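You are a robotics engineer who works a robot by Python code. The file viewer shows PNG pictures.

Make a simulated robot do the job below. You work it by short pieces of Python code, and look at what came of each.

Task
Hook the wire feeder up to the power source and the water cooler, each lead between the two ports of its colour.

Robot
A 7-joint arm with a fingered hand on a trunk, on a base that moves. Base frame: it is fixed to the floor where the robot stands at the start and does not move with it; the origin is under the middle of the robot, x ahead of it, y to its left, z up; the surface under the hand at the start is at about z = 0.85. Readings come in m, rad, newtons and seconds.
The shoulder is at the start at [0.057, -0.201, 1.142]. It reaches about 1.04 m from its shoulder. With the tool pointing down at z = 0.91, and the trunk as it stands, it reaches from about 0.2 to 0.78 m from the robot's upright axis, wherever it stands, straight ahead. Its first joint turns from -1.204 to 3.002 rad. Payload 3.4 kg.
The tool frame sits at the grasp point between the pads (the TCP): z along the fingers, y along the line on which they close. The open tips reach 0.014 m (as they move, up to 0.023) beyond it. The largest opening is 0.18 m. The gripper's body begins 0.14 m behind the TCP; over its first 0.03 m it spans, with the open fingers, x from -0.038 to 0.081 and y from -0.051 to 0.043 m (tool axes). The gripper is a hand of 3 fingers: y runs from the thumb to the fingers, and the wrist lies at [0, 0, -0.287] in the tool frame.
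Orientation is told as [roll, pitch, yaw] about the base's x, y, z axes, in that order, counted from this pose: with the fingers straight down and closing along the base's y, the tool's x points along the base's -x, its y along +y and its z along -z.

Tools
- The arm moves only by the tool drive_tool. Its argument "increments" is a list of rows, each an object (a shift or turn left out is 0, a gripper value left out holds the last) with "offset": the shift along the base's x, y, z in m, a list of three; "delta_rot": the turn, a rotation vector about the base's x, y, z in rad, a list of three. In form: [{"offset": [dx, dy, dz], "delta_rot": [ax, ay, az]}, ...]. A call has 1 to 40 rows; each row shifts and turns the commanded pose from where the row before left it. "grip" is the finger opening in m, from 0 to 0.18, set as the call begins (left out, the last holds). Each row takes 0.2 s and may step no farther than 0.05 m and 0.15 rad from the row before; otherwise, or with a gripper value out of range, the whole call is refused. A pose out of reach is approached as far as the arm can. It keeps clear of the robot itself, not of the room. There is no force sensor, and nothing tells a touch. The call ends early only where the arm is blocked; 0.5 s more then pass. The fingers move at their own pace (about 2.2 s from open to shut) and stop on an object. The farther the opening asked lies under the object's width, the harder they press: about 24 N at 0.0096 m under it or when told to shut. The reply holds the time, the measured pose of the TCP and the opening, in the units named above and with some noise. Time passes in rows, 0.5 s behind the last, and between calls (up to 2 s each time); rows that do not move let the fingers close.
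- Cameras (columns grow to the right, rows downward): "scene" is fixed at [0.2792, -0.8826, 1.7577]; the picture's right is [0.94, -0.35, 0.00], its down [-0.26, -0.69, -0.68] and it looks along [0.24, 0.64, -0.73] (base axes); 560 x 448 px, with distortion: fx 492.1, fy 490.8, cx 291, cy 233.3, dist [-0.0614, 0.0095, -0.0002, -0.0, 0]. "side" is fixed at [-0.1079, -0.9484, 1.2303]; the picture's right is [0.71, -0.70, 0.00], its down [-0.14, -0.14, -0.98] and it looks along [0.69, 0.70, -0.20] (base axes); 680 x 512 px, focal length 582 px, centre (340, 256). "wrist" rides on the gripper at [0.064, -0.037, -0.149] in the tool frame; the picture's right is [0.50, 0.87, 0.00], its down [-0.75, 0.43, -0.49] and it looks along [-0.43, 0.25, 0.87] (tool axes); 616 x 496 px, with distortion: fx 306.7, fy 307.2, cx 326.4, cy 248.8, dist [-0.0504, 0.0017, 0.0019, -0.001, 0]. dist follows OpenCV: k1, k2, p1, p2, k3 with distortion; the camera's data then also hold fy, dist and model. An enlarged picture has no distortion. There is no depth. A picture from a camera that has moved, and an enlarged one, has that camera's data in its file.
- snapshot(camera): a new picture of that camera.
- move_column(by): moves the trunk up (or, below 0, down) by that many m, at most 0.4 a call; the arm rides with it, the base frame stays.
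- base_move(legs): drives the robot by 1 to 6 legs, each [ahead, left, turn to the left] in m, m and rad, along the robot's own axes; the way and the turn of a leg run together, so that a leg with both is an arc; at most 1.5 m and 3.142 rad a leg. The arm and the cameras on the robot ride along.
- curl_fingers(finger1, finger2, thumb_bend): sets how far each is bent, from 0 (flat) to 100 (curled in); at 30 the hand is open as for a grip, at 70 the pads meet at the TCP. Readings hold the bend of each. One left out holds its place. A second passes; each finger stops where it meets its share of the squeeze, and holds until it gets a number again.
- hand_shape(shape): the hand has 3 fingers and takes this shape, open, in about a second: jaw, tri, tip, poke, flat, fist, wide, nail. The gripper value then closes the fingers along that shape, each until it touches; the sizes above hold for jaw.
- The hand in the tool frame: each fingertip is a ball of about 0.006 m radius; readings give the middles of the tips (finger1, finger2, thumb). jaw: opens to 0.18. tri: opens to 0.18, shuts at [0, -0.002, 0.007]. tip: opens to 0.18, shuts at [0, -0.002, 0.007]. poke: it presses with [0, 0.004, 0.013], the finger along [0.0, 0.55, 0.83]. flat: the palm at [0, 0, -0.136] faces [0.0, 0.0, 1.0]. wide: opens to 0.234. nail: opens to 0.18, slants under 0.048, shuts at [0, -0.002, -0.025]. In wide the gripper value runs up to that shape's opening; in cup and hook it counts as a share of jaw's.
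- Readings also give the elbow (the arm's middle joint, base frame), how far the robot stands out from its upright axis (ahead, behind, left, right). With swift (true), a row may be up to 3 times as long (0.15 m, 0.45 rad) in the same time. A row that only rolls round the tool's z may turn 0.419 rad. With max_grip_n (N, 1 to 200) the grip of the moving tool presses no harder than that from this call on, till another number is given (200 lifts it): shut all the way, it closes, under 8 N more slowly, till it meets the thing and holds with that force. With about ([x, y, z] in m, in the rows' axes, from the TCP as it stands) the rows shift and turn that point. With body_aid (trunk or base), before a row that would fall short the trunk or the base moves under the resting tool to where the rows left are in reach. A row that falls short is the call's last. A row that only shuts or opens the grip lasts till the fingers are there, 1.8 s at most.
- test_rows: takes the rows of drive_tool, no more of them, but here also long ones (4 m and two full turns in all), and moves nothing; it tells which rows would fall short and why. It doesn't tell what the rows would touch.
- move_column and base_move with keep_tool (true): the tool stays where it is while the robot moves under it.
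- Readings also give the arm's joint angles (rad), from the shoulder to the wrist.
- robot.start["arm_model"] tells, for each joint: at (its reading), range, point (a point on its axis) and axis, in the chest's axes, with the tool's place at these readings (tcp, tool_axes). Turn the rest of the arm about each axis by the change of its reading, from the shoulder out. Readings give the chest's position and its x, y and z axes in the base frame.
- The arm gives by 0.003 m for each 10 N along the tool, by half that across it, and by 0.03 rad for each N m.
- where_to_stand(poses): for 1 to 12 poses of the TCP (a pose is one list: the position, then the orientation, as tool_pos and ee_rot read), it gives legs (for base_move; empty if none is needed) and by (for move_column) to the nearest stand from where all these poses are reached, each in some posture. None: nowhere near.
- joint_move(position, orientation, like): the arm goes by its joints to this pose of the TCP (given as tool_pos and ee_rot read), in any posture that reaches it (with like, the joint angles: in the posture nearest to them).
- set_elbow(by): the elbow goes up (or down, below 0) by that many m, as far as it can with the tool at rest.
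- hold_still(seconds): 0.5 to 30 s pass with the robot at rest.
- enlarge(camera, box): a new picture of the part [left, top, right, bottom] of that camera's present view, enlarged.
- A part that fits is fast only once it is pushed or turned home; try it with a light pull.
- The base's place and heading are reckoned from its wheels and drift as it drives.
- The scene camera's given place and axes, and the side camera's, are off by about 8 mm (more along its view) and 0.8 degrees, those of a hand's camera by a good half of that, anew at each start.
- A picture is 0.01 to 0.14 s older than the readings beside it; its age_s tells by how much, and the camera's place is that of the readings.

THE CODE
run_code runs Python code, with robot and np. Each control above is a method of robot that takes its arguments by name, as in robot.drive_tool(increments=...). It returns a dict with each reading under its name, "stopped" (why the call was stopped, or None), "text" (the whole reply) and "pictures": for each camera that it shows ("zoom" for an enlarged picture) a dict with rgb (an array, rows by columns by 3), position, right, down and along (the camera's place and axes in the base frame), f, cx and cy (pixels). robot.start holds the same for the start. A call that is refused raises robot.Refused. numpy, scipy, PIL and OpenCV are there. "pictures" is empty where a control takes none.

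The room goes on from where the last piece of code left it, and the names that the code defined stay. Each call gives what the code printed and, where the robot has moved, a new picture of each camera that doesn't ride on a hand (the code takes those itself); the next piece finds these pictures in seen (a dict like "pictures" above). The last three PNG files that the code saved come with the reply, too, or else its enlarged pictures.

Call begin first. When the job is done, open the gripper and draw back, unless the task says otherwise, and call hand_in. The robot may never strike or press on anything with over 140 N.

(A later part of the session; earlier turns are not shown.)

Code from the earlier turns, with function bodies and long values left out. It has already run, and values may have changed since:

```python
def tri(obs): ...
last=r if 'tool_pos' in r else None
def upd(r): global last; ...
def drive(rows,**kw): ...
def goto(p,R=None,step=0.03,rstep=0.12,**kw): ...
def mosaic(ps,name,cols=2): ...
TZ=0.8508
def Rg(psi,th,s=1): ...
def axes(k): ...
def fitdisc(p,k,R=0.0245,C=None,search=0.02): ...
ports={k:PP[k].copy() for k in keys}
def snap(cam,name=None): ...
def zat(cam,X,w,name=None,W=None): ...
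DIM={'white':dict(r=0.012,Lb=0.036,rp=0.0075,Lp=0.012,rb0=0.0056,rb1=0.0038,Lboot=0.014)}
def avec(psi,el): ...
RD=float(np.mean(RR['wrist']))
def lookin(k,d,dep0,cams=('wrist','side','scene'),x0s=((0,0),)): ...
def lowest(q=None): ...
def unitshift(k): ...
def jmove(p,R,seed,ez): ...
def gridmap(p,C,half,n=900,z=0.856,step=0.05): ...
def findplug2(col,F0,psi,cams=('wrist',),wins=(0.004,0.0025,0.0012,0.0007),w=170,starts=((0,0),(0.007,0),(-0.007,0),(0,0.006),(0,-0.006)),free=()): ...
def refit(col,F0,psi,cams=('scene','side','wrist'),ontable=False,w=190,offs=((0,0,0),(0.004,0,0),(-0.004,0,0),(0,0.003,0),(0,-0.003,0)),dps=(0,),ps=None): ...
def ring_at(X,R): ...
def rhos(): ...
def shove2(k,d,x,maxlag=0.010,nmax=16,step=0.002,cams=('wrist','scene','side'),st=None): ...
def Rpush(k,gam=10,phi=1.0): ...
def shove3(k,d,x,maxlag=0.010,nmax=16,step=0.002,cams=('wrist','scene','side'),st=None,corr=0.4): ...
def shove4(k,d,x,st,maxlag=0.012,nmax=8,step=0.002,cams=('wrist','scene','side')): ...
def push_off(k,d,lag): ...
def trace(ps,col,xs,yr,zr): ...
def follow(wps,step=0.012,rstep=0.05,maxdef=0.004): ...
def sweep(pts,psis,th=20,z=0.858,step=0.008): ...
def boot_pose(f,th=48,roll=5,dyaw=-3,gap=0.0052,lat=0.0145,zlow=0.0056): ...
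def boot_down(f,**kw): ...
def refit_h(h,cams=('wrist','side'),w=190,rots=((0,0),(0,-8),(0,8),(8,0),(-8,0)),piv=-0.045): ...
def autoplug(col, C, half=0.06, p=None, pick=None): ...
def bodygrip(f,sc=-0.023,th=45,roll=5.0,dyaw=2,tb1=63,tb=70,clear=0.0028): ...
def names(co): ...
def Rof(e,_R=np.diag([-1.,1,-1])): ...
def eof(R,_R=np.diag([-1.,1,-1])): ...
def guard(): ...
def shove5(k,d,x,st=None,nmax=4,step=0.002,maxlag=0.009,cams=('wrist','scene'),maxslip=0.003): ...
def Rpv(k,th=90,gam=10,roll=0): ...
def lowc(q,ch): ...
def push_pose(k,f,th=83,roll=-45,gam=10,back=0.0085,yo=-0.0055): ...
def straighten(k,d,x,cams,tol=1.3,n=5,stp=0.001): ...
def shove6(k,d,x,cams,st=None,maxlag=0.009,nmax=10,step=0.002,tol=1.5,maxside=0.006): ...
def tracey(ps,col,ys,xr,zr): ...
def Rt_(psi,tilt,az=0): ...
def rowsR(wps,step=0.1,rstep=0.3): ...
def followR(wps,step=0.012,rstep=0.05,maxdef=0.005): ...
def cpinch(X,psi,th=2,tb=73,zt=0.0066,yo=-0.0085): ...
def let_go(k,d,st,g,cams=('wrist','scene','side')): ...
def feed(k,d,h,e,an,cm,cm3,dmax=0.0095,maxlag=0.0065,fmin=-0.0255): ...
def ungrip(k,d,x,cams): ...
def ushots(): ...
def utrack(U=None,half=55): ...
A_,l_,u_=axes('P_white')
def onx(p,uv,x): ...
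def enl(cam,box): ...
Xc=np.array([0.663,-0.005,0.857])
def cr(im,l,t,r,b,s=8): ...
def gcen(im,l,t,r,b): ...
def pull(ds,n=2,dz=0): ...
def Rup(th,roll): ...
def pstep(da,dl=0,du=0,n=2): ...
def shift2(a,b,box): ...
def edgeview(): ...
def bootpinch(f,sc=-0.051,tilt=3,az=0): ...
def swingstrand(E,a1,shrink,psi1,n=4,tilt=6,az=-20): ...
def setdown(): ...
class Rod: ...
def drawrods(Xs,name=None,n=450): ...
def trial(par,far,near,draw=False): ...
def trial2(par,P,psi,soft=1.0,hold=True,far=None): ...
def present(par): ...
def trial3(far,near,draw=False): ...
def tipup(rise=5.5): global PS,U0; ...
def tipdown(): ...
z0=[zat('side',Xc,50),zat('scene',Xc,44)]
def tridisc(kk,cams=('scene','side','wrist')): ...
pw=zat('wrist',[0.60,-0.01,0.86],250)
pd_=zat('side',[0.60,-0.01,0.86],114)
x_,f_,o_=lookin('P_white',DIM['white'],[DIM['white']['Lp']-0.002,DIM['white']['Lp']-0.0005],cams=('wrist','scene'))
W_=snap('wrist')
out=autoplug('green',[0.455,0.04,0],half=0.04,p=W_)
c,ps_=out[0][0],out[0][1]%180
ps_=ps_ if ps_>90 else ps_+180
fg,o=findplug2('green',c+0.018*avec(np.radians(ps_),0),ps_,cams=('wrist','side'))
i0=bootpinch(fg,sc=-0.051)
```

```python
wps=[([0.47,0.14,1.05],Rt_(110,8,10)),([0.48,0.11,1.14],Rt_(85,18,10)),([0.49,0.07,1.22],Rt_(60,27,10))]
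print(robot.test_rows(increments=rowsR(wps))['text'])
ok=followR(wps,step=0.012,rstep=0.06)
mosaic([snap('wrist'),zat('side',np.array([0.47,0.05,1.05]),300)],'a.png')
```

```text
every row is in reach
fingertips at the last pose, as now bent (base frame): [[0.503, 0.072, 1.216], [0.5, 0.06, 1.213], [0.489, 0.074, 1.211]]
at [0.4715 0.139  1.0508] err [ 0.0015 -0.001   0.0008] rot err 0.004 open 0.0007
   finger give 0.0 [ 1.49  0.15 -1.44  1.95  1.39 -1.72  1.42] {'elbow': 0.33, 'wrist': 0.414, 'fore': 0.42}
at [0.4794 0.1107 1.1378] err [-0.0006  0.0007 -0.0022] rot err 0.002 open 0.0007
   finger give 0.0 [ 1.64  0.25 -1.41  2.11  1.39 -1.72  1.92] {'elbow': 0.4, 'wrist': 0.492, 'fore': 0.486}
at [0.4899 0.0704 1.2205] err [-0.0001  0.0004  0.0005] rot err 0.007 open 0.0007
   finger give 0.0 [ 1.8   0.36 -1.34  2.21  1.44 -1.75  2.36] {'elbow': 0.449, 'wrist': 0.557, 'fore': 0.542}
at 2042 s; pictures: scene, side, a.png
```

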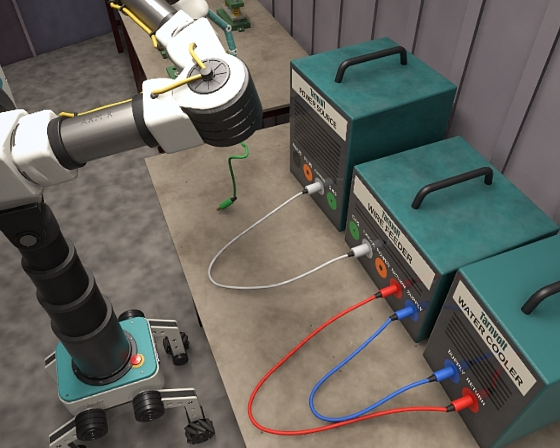

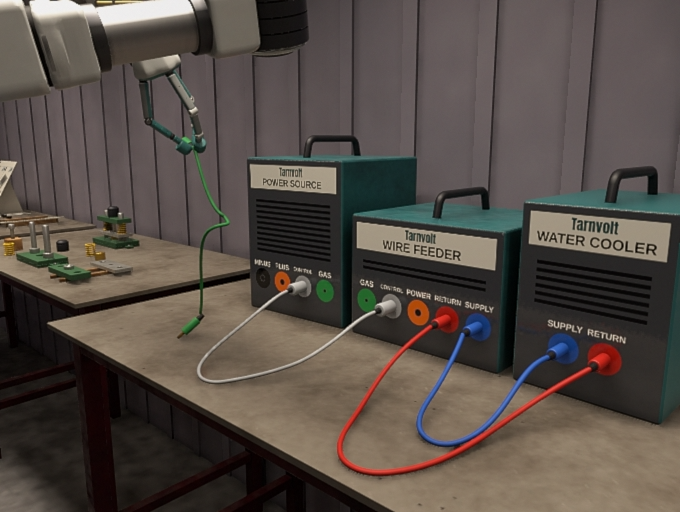

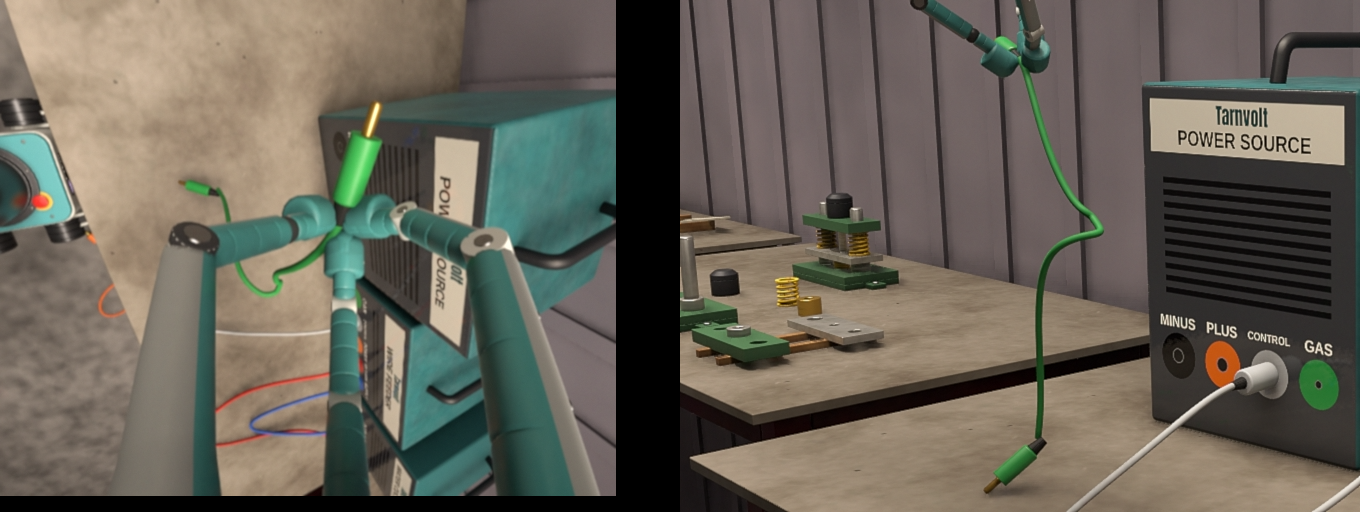

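```python
upd(robot.move_column(by=0.105));print(last['tool_pos'],last['chest position'],last['fingertips'])
wps=[([0.50,-0.05,1.325],Rt_(50,28,0)),([0.53,-0.17,1.32],Rt_(35,30,-5)),([0.60,-0.19,1.31],Rt_(25,32,-5))]
print(robot.test_rows(increments=rowsR(wps))['text'])
ok=followR(wps,step=0.012,rstep=0.05)
upd(robot.hold_still(seconds=1.5))
mosaic([snap('wrist'),zat('side',np.array([0.6,-0.18,1.08]),340),zat('scene',np.array([0.58,-0.18,0.92]),160)],'a.png')
```

```text
[0.4908, 0.0705, 1.3252] [0.0039, -0.0034, 1.4162] [[0.0061, 0.0069, 0.0068], [-0.0054, 0.009, 0.0084], [0.0001, -0.0073, 0.0073]]
every row is in reach
fingertips at the last pose, as now bent (base frame): [[0.611, -0.194, 1.308], [0.603, -0.201, 1.303], [0.601, -0.184, 1.302]]
at [ 0.4998 -0.0516  1.3249] err [-0.0002 -0.0016 -0.0001] rot err 0.006 open 0.0005
   finger give 0.0 [ 1.81  0.63 -1.37  2.35  1.46 -1.75  2.37] {'elbow': 0.554, 'wrist': 0.66, 'fore': 0.644}
at [ 0.5292 -0.1693  1.3209] err [-0.0008  0.0007  0.0009] rot err 0.010 open 0.0005
   finger give 0.8 [ 1.77  0.92 -1.37  2.38  1.38 -1.72  2.39] {'elbow': 0.524, 'wrist': 0.649, 'fore': 0.631}
at [ 0.6001 -0.1922  1.3097] err [ 0.0001 -0.0022 -0.0003] rot err 0.008 open 0.0005
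   finger give 0.8 [ 1.7   0.91 -1.4   2.22  1.25 -1.63  2.39] {'elbow': 0.509, 'wrist': 0.636, 'fore': 0.617}
at 2056 s; pictures: scene, side, a.png
```

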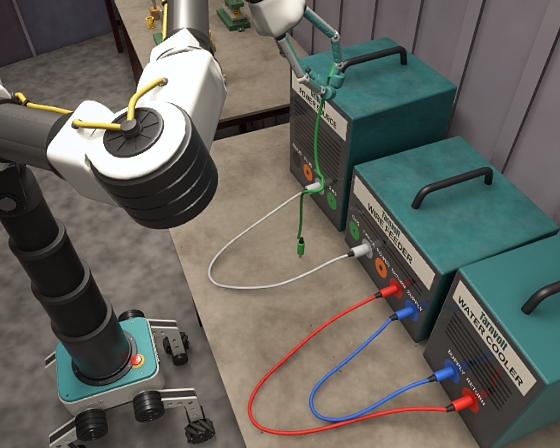

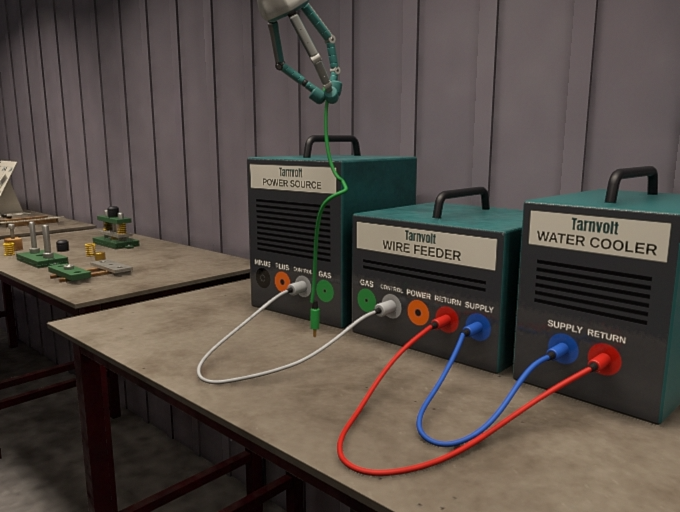

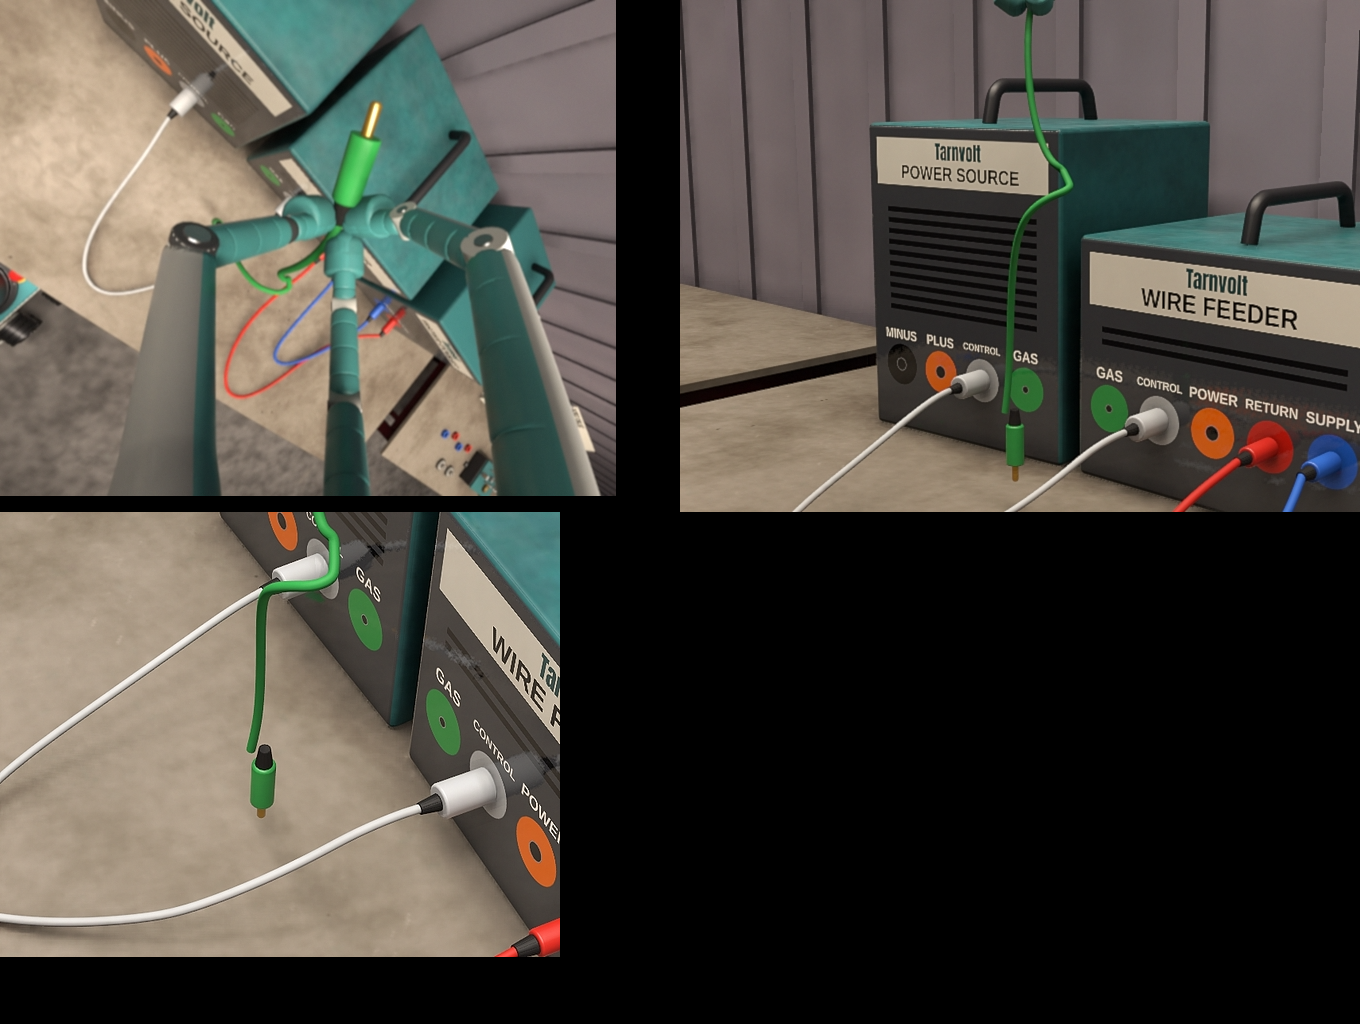

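```python
ims=[]
for i in range(3):
    upd(robot.hold_still(seconds=1.3))
    ims.append(zat('side',np.array([0.585,-0.18,0.92]),90))
S_=snap('scene');D_=snap('side')
ims.append(zat('scene',np.array([0.585,-0.18,0.92]),70))
mosaic(ims,'a.png')
```

```text
at 2062 s; pictures: scene, side, a.png
```

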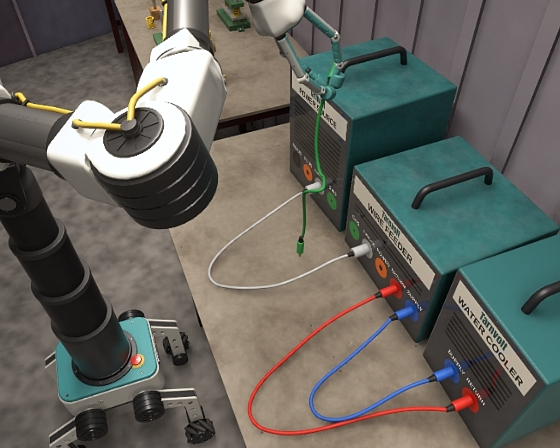

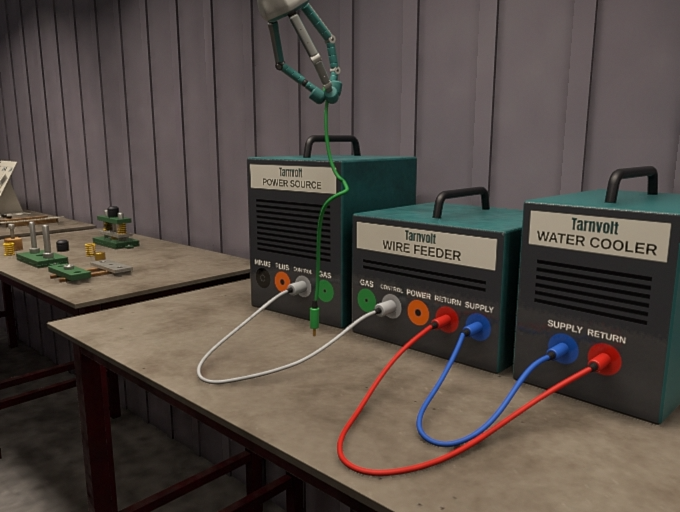

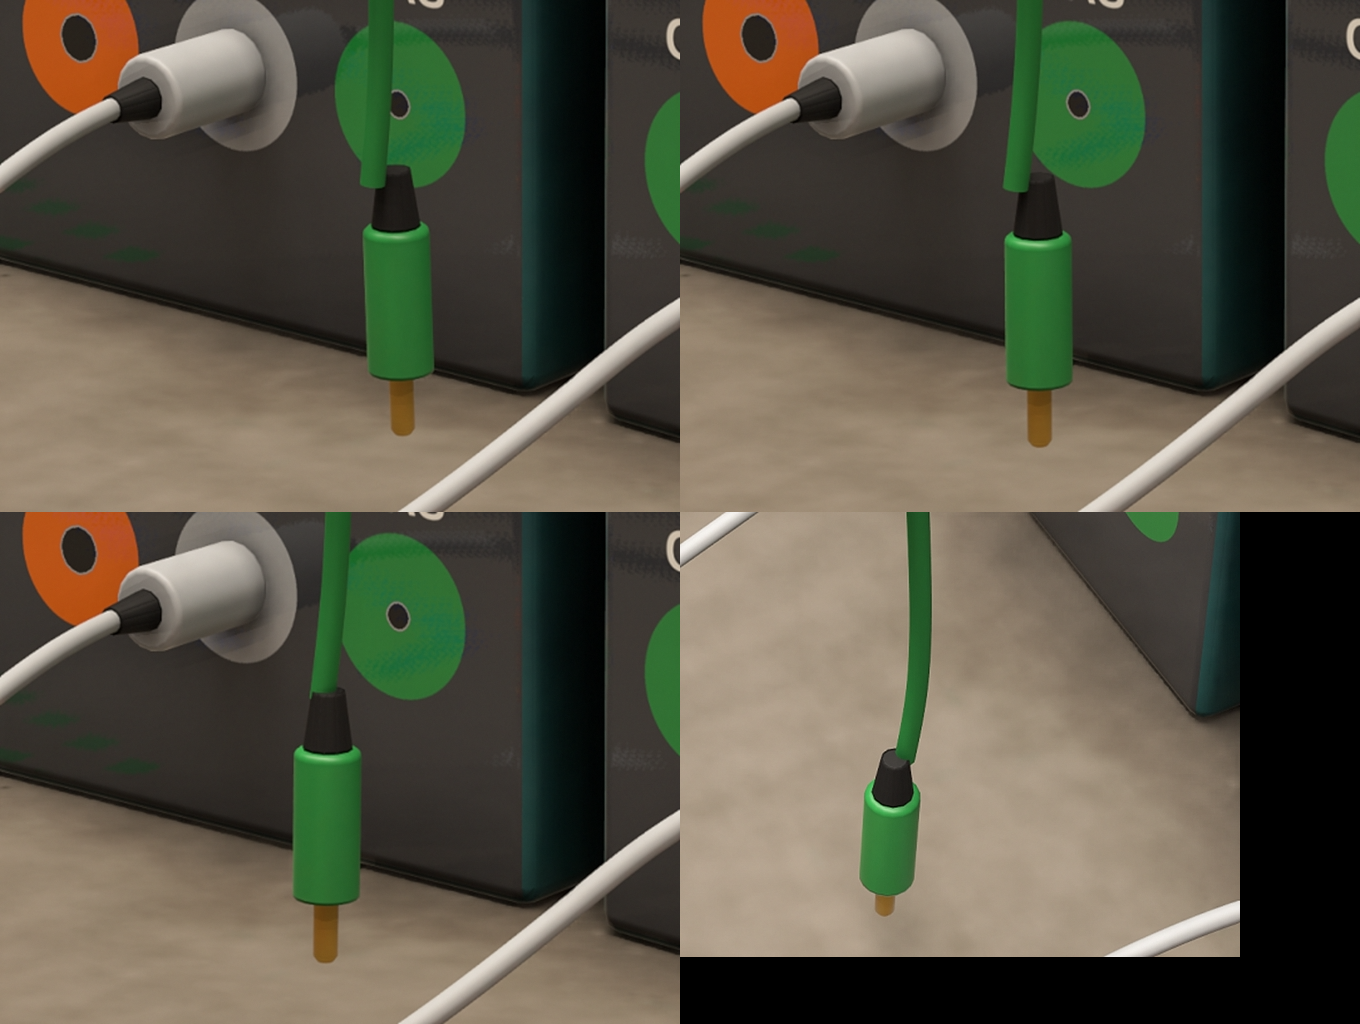

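```python
Ra=Rt_(25,32,-5)
wps=[([0.645,-0.205,1.305],Ra),([0.645,-0.205,1.283],Ra)]
ok=followR(wps,step=0.005,rstep=0.05);upd(robot.hold_still(seconds=0.8))
i0=zat('side',np.array([0.61,-0.2,0.90]),130)
wps=[([0.60,-0.205,1.265],Rt_(25,30,-5)),([0.53,-0.20,1.225],Rt_(25,25,-5)),([0.47,-0.195,1.165],Rt_(25,18,-5))]
print(robot.test_rows(increments=rowsR(wps))['text'])
ok=followR(wps,step=0.01,rstep=0.05)
mosaic([i0,snap('wrist'),zat('side',np.array([0.52,-0.2,0.98]),260),zat('scene',np.array([0.54,-0.18,0.88]),180)],'a.png')
```

```text
at [ 0.6464 -0.205   1.3053] err [0.0014 0.     0.0003] rot err 0.002 open 0.0005
   finger give 0.0 [ 1.68  0.88 -1.41  2.08  1.21 -1.59  2.3 ] {'elbow': 0.503, 'wrist': 0.631, 'fore': 0.612}
at [ 0.6433 -0.2043  1.2808] err [-0.0017  0.0007 -0.0022] rot err 0.001 open 0.0005
   finger give 0.0 [ 1.68  0.89 -1.46  2.1   1.18 -1.55  2.33] {'elbow': 0.494, 'wrist': 0.607, 'fore': 0.588}
every row is in reach
fingertips at the last pose, as now bent (base frame): [[0.481, -0.198, 1.162], [0.472, -0.205, 1.159], [0.47, -0.188, 1.158]]
at [ 0.5997 -0.2059  1.265 ] err [-0.0003 -0.0009  0.    ] rot err 0.006 open 0.0005
   finger give 0.0 [ 1.65  0.95 -1.45  2.23  1.2  -1.57  2.39] {'elbow': 0.489, 'wrist': 0.593, 'fore': 0.576}
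at [ 0.5315 -0.198   1.2247] err [ 0.0015  0.002  -0.0003] rot err 0.008 open 0.0005
   finger give 0.0 [ 1.58  1.   -1.46  2.39  1.23 -1.61  2.49] {'elbow': 0.482, 'wrist': 0.567, 'fore': 0.554}
at [ 0.4702 -0.195   1.1651] err [0.0002 0.     0.0001] rot err 0.007 open 0.0004
   finger give 0.0 [ 1.47  1.05 -1.47  2.5   1.23 -1.61  2.56] {'elbow': 0.455, 'wrist': 0.52, 'fore': 0.514}
at 2075 s; pictures: scene, side, a.png
```

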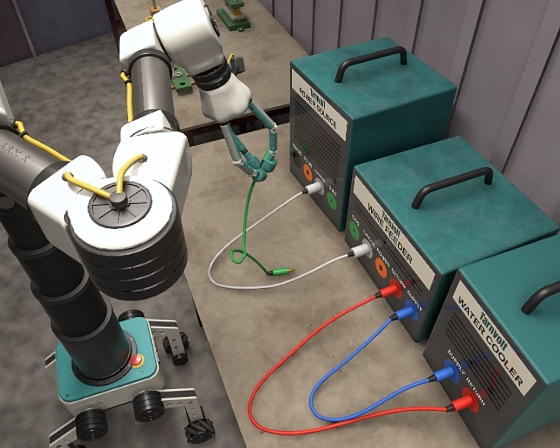

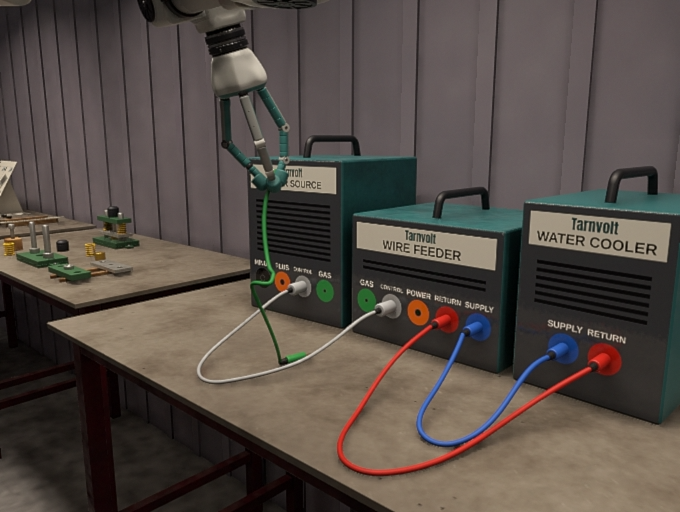

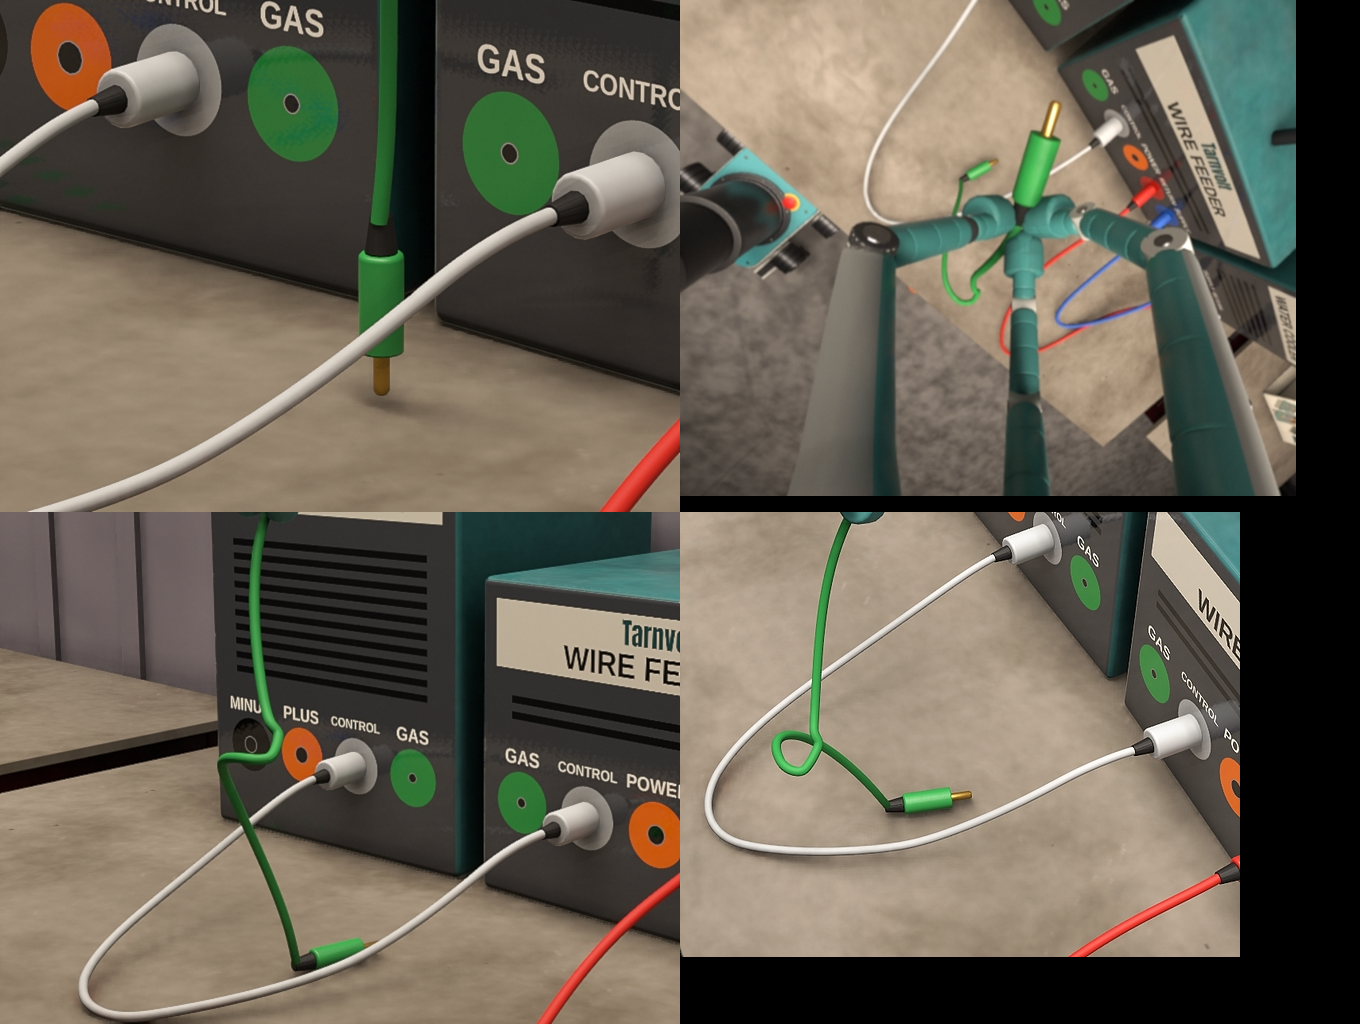

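```python
wps=[([0.50,-0.195,1.24],Rt_(25,25,-5)),([0.53,-0.19,1.305],Ra),([0.655,-0.175,1.30],Ra)]
ok=followR(wps,step=0.008,rstep=0.05);upd(robot.hold_still(seconds=2.0))
ok=followR([([0.655,-0.175,1.272],Ra)],step=0.004);upd(robot.hold_still(seconds=0.8))
i0=zat('side',np.array([0.62,-0.18,0.90]),130);i1=zat('scene',np.array([0.62,-0.18,0.88]),110)
ok=followR([([0.635,-0.175,1.262],Ra),([0.61,-0.175,1.24],Ra)],step=0.005)
mosaic([i0,i1,zat('side',np.array([0.61,-0.18,0.90]),130),zat('scene',np.array([0.61,-0.18,0.88]),110)],'a.png')
```

```text
at [ 0.5013 -0.1956  1.2431] err [ 0.0013 -0.0006  0.0031] rot err 0.010 open 0.0004
   finger give 0.0 [ 1.57  1.03 -1.37  2.47  1.3  -1.67  2.54] {'elbow': 0.48, 'wrist': 0.584, 'fore': 0.572}
at [ 0.5287 -0.1909  1.3052] err [-0.0013 -0.0009  0.0002] rot err 0.005 open 0.0004
   finger give 0.0 [ 1.67  0.99 -1.34  2.45  1.28 -1.71  2.53] {'elbow': 0.502, 'wrist': 0.627, 'fore': 0.607}
at [ 0.6558 -0.1742  1.2991] err [ 0.0008  0.0008 -0.0009] rot err 0.001 open 0.0004
   finger give 0.0 [ 1.62  0.8  -1.39  2.04  1.15 -1.61  2.34] {'elbow': 0.494, 'wrist': 0.621, 'fore': 0.602}
at [ 0.6525 -0.1741  1.271 ] err [-0.0025  0.0009 -0.001 ] rot err 0.005 open 0.0004
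   finger give 0.0 [ 1.62  0.81 -1.44  2.06  1.14 -1.57  2.36] {'elbow': 0.487, 'wrist': 0.598, 'fore': 0.58}
at [ 0.6363 -0.1766  1.2622] err [ 0.0013 -0.0016  0.0002] rot err 0.006 open 0.0008
   finger give 1.0 [ 1.6   0.85 -1.44  2.13  1.12 -1.58  2.39] {'elbow': 0.48, 'wrist': 0.587, 'fore': 0.567}
at [ 0.6095 -0.1735  1.2403] err [-0.0005  0.0015  0.0003] rot err 0.007 open 0.0008
   finger give 1.0 [ 1.56  0.87 -1.45  2.22  1.09 -1.59  2.45] {'elbow': 0.469, 'wrist': 0.567, 'fore': 0.547}
at 2092 s; pictures: scene, side, a.png
```

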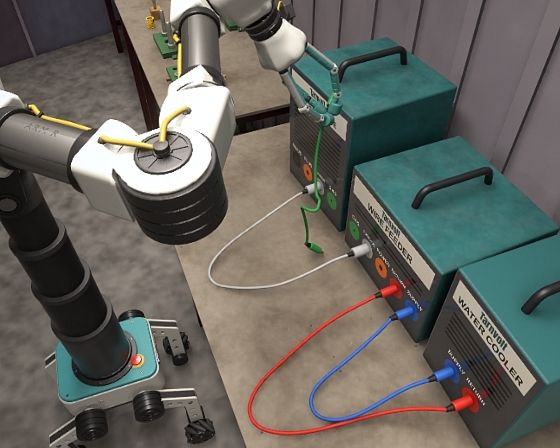

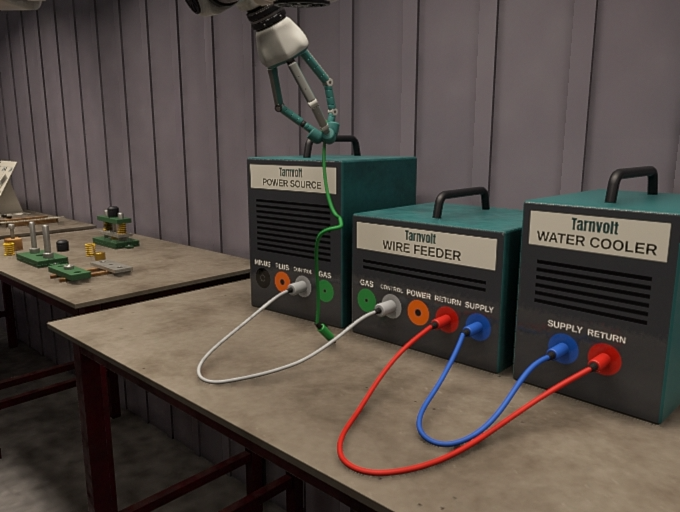

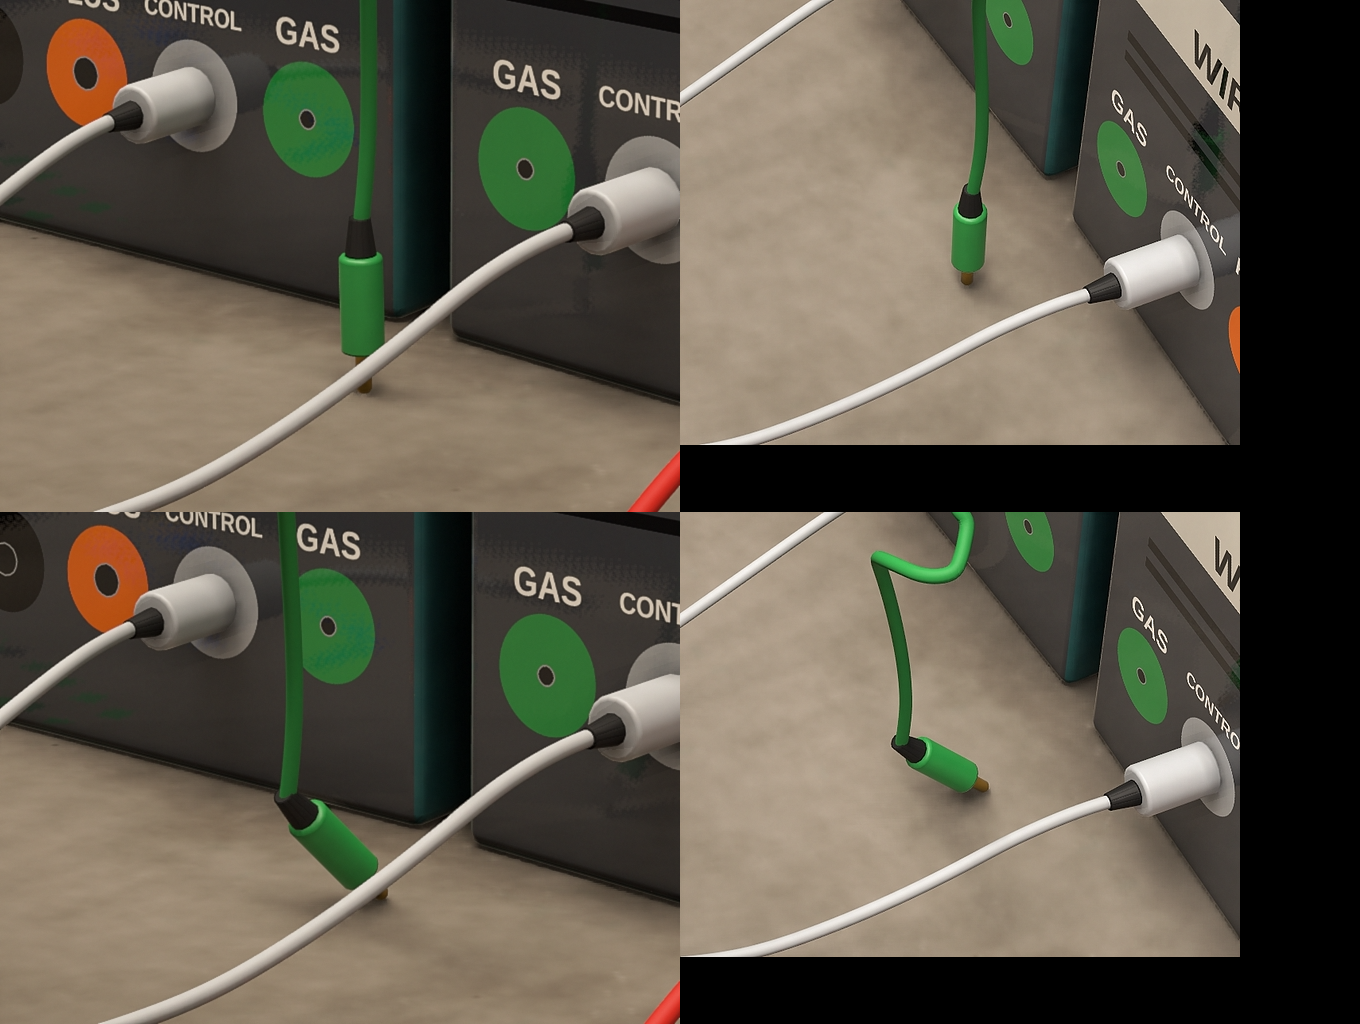

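```python
wps=[([0.59,-0.188,1.215],Rt_(25,28,-5)),([0.55,-0.19,1.18],Rt_(25,24,-5)),([0.49,-0.19,1.13],Rt_(25,16,-5)),([0.45,-0.18,1.07],Rt_(25,8,-5))]
print(robot.test_rows(increments=rowsR(wps))['text'])
ok=followR(wps,step=0.008,rstep=0.05)
mosaic([snap('wrist'),zat('side',np.array([0.50,-0.2,0.94]),240),zat('scene',np.array([0.52,-0.18,0.88]),180)],'a.png')
```

```text
every row is in reach
fingertips at the last pose, as now bent (base frame): [[0.46, -0.184, 1.065], [0.45, -0.19, 1.063], [0.448, -0.173, 1.063]]
at [ 0.5903 -0.1887  1.2143] err [ 0.0003 -0.0007 -0.0007] rot err 0.004 open 0.0008
   finger give 0.0 [ 1.53  0.92 -1.44  2.24  1.13 -1.57  2.43] {'elbow': 0.46, 'wrist': 0.55, 'fore': 0.535}
at [ 0.5488 -0.1913  1.1806] err [-0.0012 -0.0013  0.0006] rot err 0.005 open 0.0008
   finger give 0.0 [ 1.52  0.97 -1.48  2.33  1.17 -1.57  2.48] {'elbow': 0.453, 'wrist': 0.525, 'fore': 0.513}
at [ 0.4894 -0.1886  1.1311] err [-0.0006  0.0014  0.0011] rot err 0.008 open 0.0008
   finger give 0.0 [ 1.44  1.   -1.5   2.4   1.2  -1.58  2.53] {'elbow': 0.44, 'wrist': 0.49, 'fore': 0.486}
at [ 0.4517 -0.1806  1.0677] err [ 0.0017 -0.0006 -0.0023] rot err 0.004 open 0.0008
   finger give 0.0 [ 1.37  0.99 -1.57  2.39  1.23 -1.52  2.54] {'elbow': 0.417, 'wrist': 0.433, 'fore': 0.439}
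at 2100 s; pictures: scene, side, a.png
```

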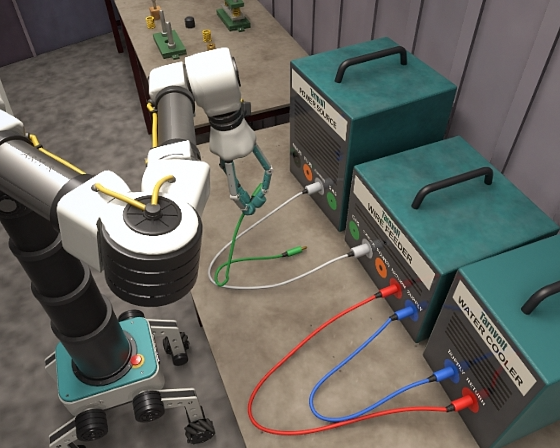

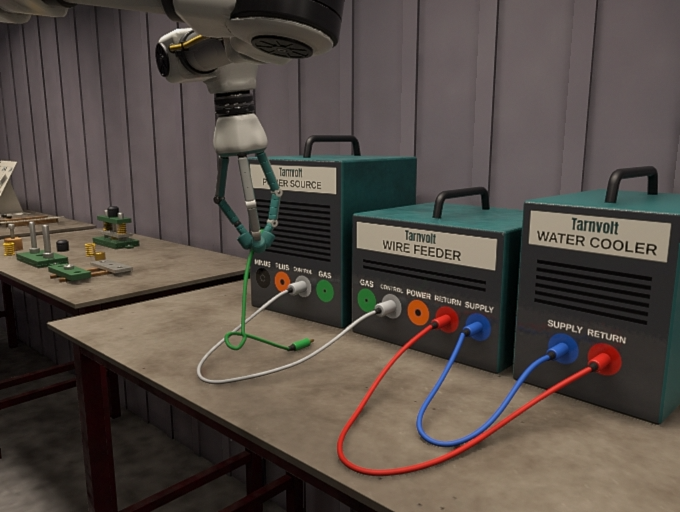

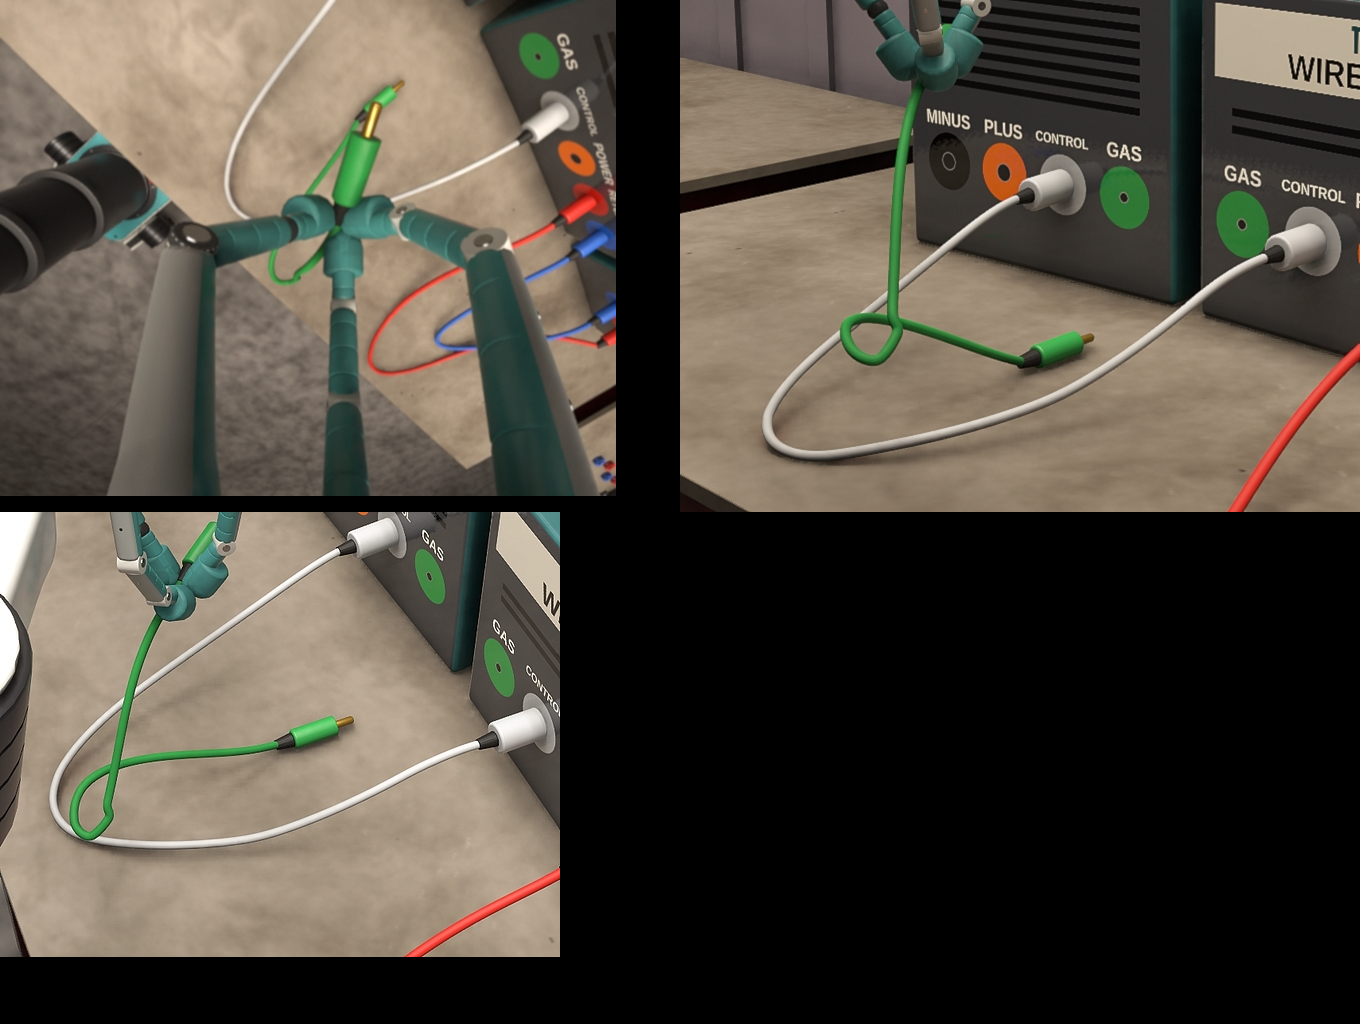

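```python
wps=[([0.44,-0.20,1.01],Rt_(15,6,0)),([0.47,-0.215,0.95],Rt_(5,4,0)),([0.505,-0.225,0.895],Rt_(0,2,0))]
ok=followR(wps,step=0.008,rstep=0.05)
i0=zat('scene',np.array([0.50,-0.18,0.88]),180)
goto([0.512,-0.225,0.873],Rt_(0,2,0),step=0.005)
setdown()
goto([0.51,-0.19,0.97],Rg(5,15),step=0.02)
upd(robot.move_column(by=-0.105,keep_tool=True));print(last['tool_pos'],last['joint angles'],last['chest position'],lowest())
W_=snap('wrist')
out=autoplug('green',[0.56,-0.20,0],half=0.07,p=W_)
mosaic([i0,W_,gridmap(W_,[0.51,-0.18],0.18,n=600,z=0.857,step=0.02),zat('scene',np.array([0.50,-0.18,0.88]),180)],'a.png')
```

```text
at [ 0.4388 -0.1987  1.011 ] err [-0.0012  0.0013  0.001 ] rot err 0.004 open 0.0008
   finger give 0.0 [ 1.25  1.03 -1.62  2.35  1.12 -1.44  2.66] {'elbow': 0.395, 'wrist': 0.377, 'fore': 0.386}
at [ 0.4728 -0.2157  0.9501] err [ 0.0028 -0.0007  0.0001] rot err 0.004 open 0.0008
   finger give 0.0 [ 1.19  0.98 -1.65  2.16  1.09 -1.34  2.73] {'elbow': 0.374, 'wrist': 0.319, 'fore': 0.329}
at [ 0.5046 -0.2252  0.8952] err [-0.0004 -0.0002  0.0002] rot err 0.004 open 0.0008
   finger give 0.8 [ 1.12  0.9  -1.65  1.94  1.11 -1.27  2.7 ] {'elbow': 0.349, 'wrist': 0.265, 'fore': 0.277}
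at [ 0.511  -0.2249  0.8731] err [-0.001   0.0001  0.0001] rot err 0.006 open 0.0008
at [ 0.5089 -0.1888  0.9716] err [-0.0011  0.0012  0.0016] rot err 0.007 open 0.0132
[0.5099, -0.1895, 0.9724] [1.347, 1.007, -1.541, 2.32, 1.11, -1.452, 2.817] [0.0067, -0.0067, 1.3084] {'elbow': 0.308, 'wrist': 0.331, 'fore': 0.329}
blob [ 0.5447 -0.1341  0.8584] axis -178 area 325 [ 9. 37.]
blob [ 0.5446 -0.2013  0.8584] axis -170 area 582 [16. 36.]
at 2116 s; pictures: scene, side, a.png
```

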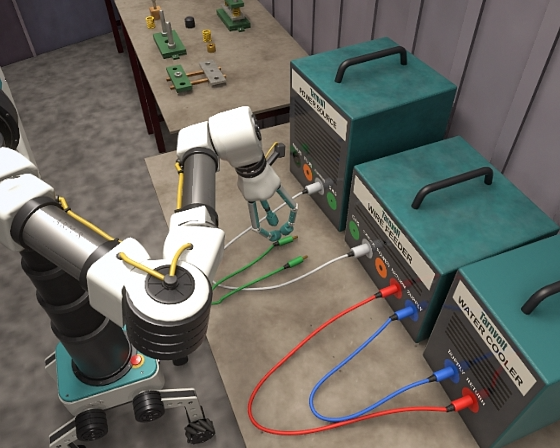

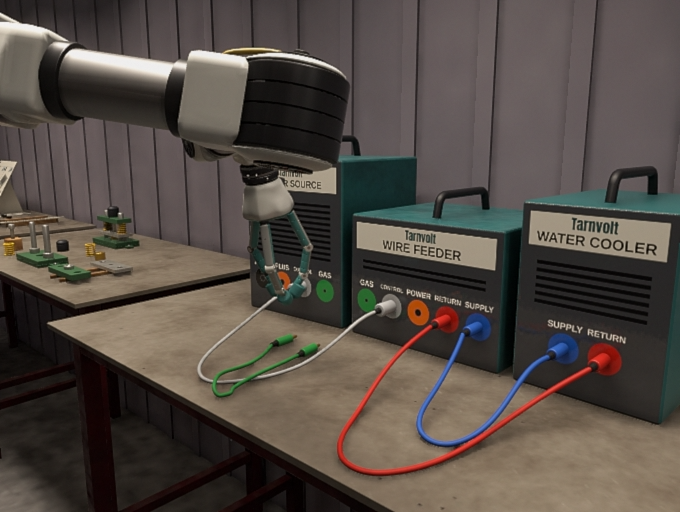

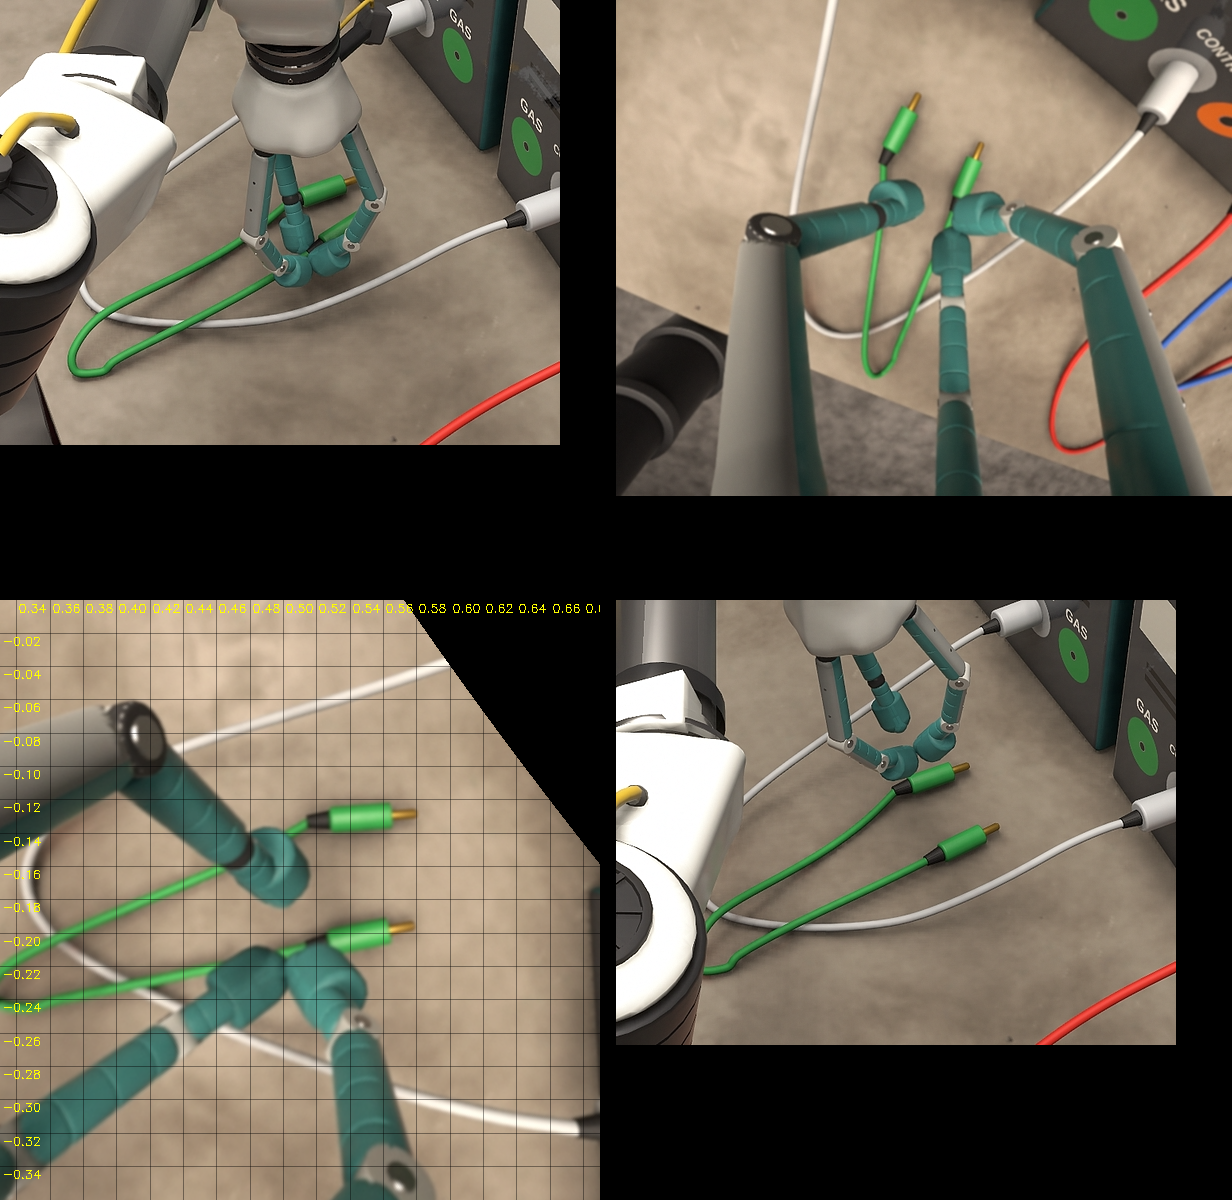

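```python
import inspect, linecache
W=snap('wrist')
mosaic([W,snap('scene'),zat('side',[0.56,-0.16,0.88],200),zat('scene',[0.56,-0.16,0.88],170)],'a.png')
```

```text
at 2116 s; pictures: a.png
```

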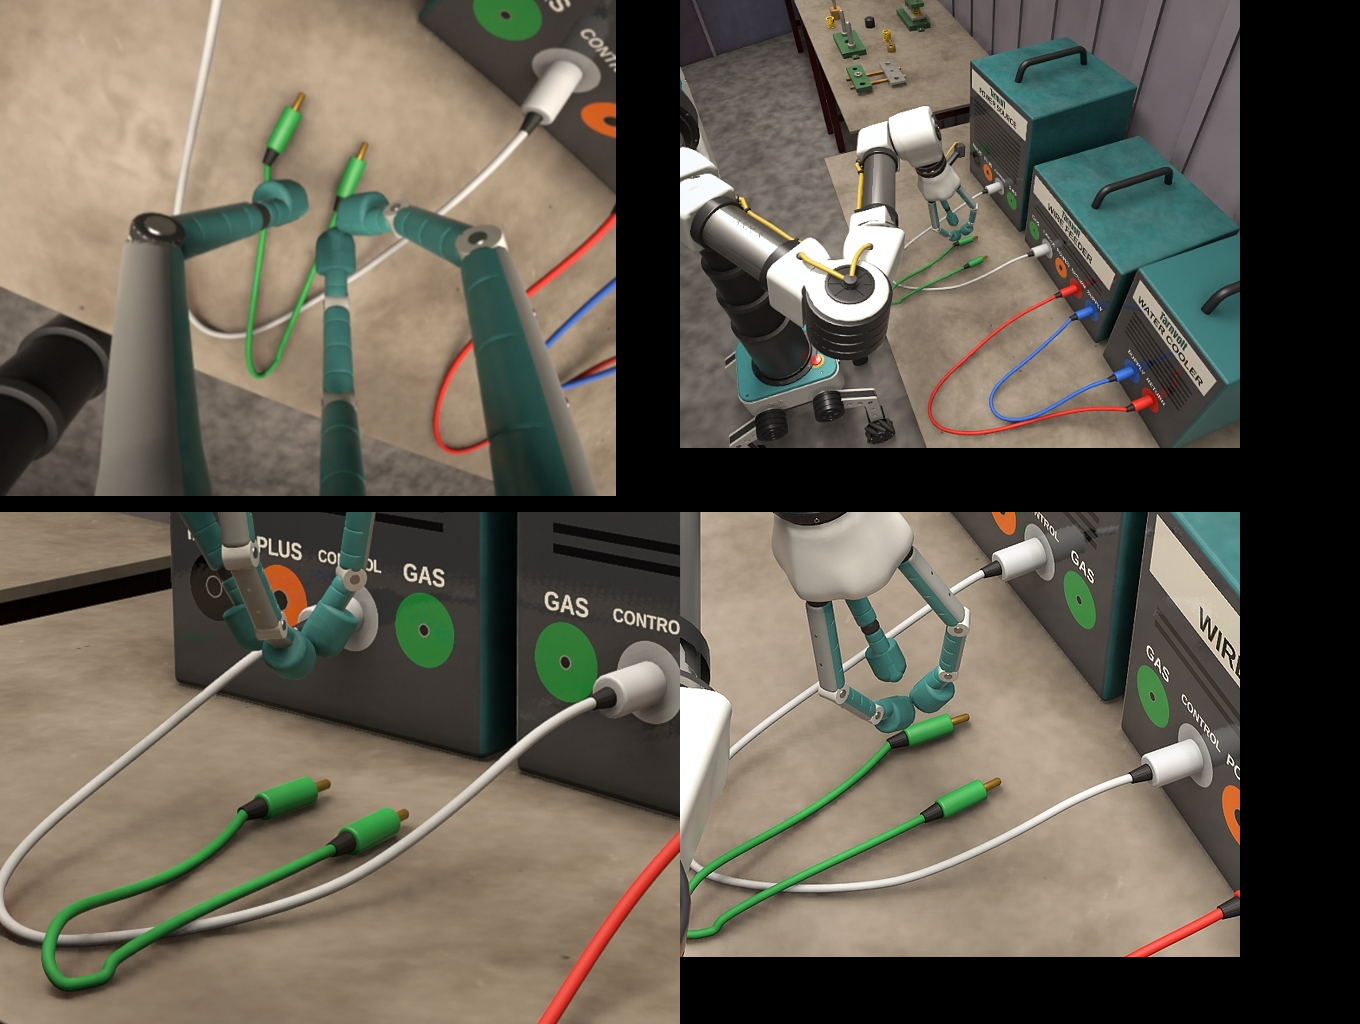

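```python
guard()
k='F_green';d=DIM['green'];A,l,u=axes(k)
goto([0.53,-0.20,1.06],step=0.03)
try:
    jmove([0.53,-0.21,1.06],Rg(12,28),[0.5,1.0,-0.5,2.2,0.9,-1.5,2.1],1.17)
except Exception as ex: print('jm',ex)
upd(robot.curl_fingers(finger1=70,finger2=70,thumb_bend=57.5))
goto([0.535,-0.222,0.94],Rg(14,30),step=0.02)
f,o=refit('green',[0.562,-0.198,TZ+0.0076],10,ontable=True)
print(last['joint angles'],lowest(),last['fingertips'])
mosaic(o+[snap('wrist')],'a.png')
```

```text
RESTORED res
at [ 0.5283 -0.201   1.0584] err [-0.0017 -0.001  -0.0016] rot err 0.000 open 0.0132
jmove to [ 0.84  1.   -0.8   2.42  0.98 -1.65  2.51] ik 0.0000 clear table 0.157 faces 0.132
[0.5305, -0.2096, 1.0603] [0.82, 0.988, -0.778, 2.431, 0.974, -1.67, 2.51] [0.2055, -0.5109, 1.1669]
at [ 0.5332 -0.2235  0.9383] err [-0.0018 -0.0015 -0.0017] rot err 0.005 open 0.0242
F [ 0.56   -0.2003  0.8602] psi 11.3 el 0.0 [141, 177, 146] 0.24
[0.527, 1.038, -0.855, 2.34, 0.668, -1.354, 2.419] {'elbow': 0.186, 'wrist': 0.27, 'fore': 0.26} [[0.006, 0.0029, 0.0064], [-0.0062, 0.0026, 0.007], [0.0006, -0.0355, 0.0076]]
at 2123 s; pictures: scene, side, a.png
```

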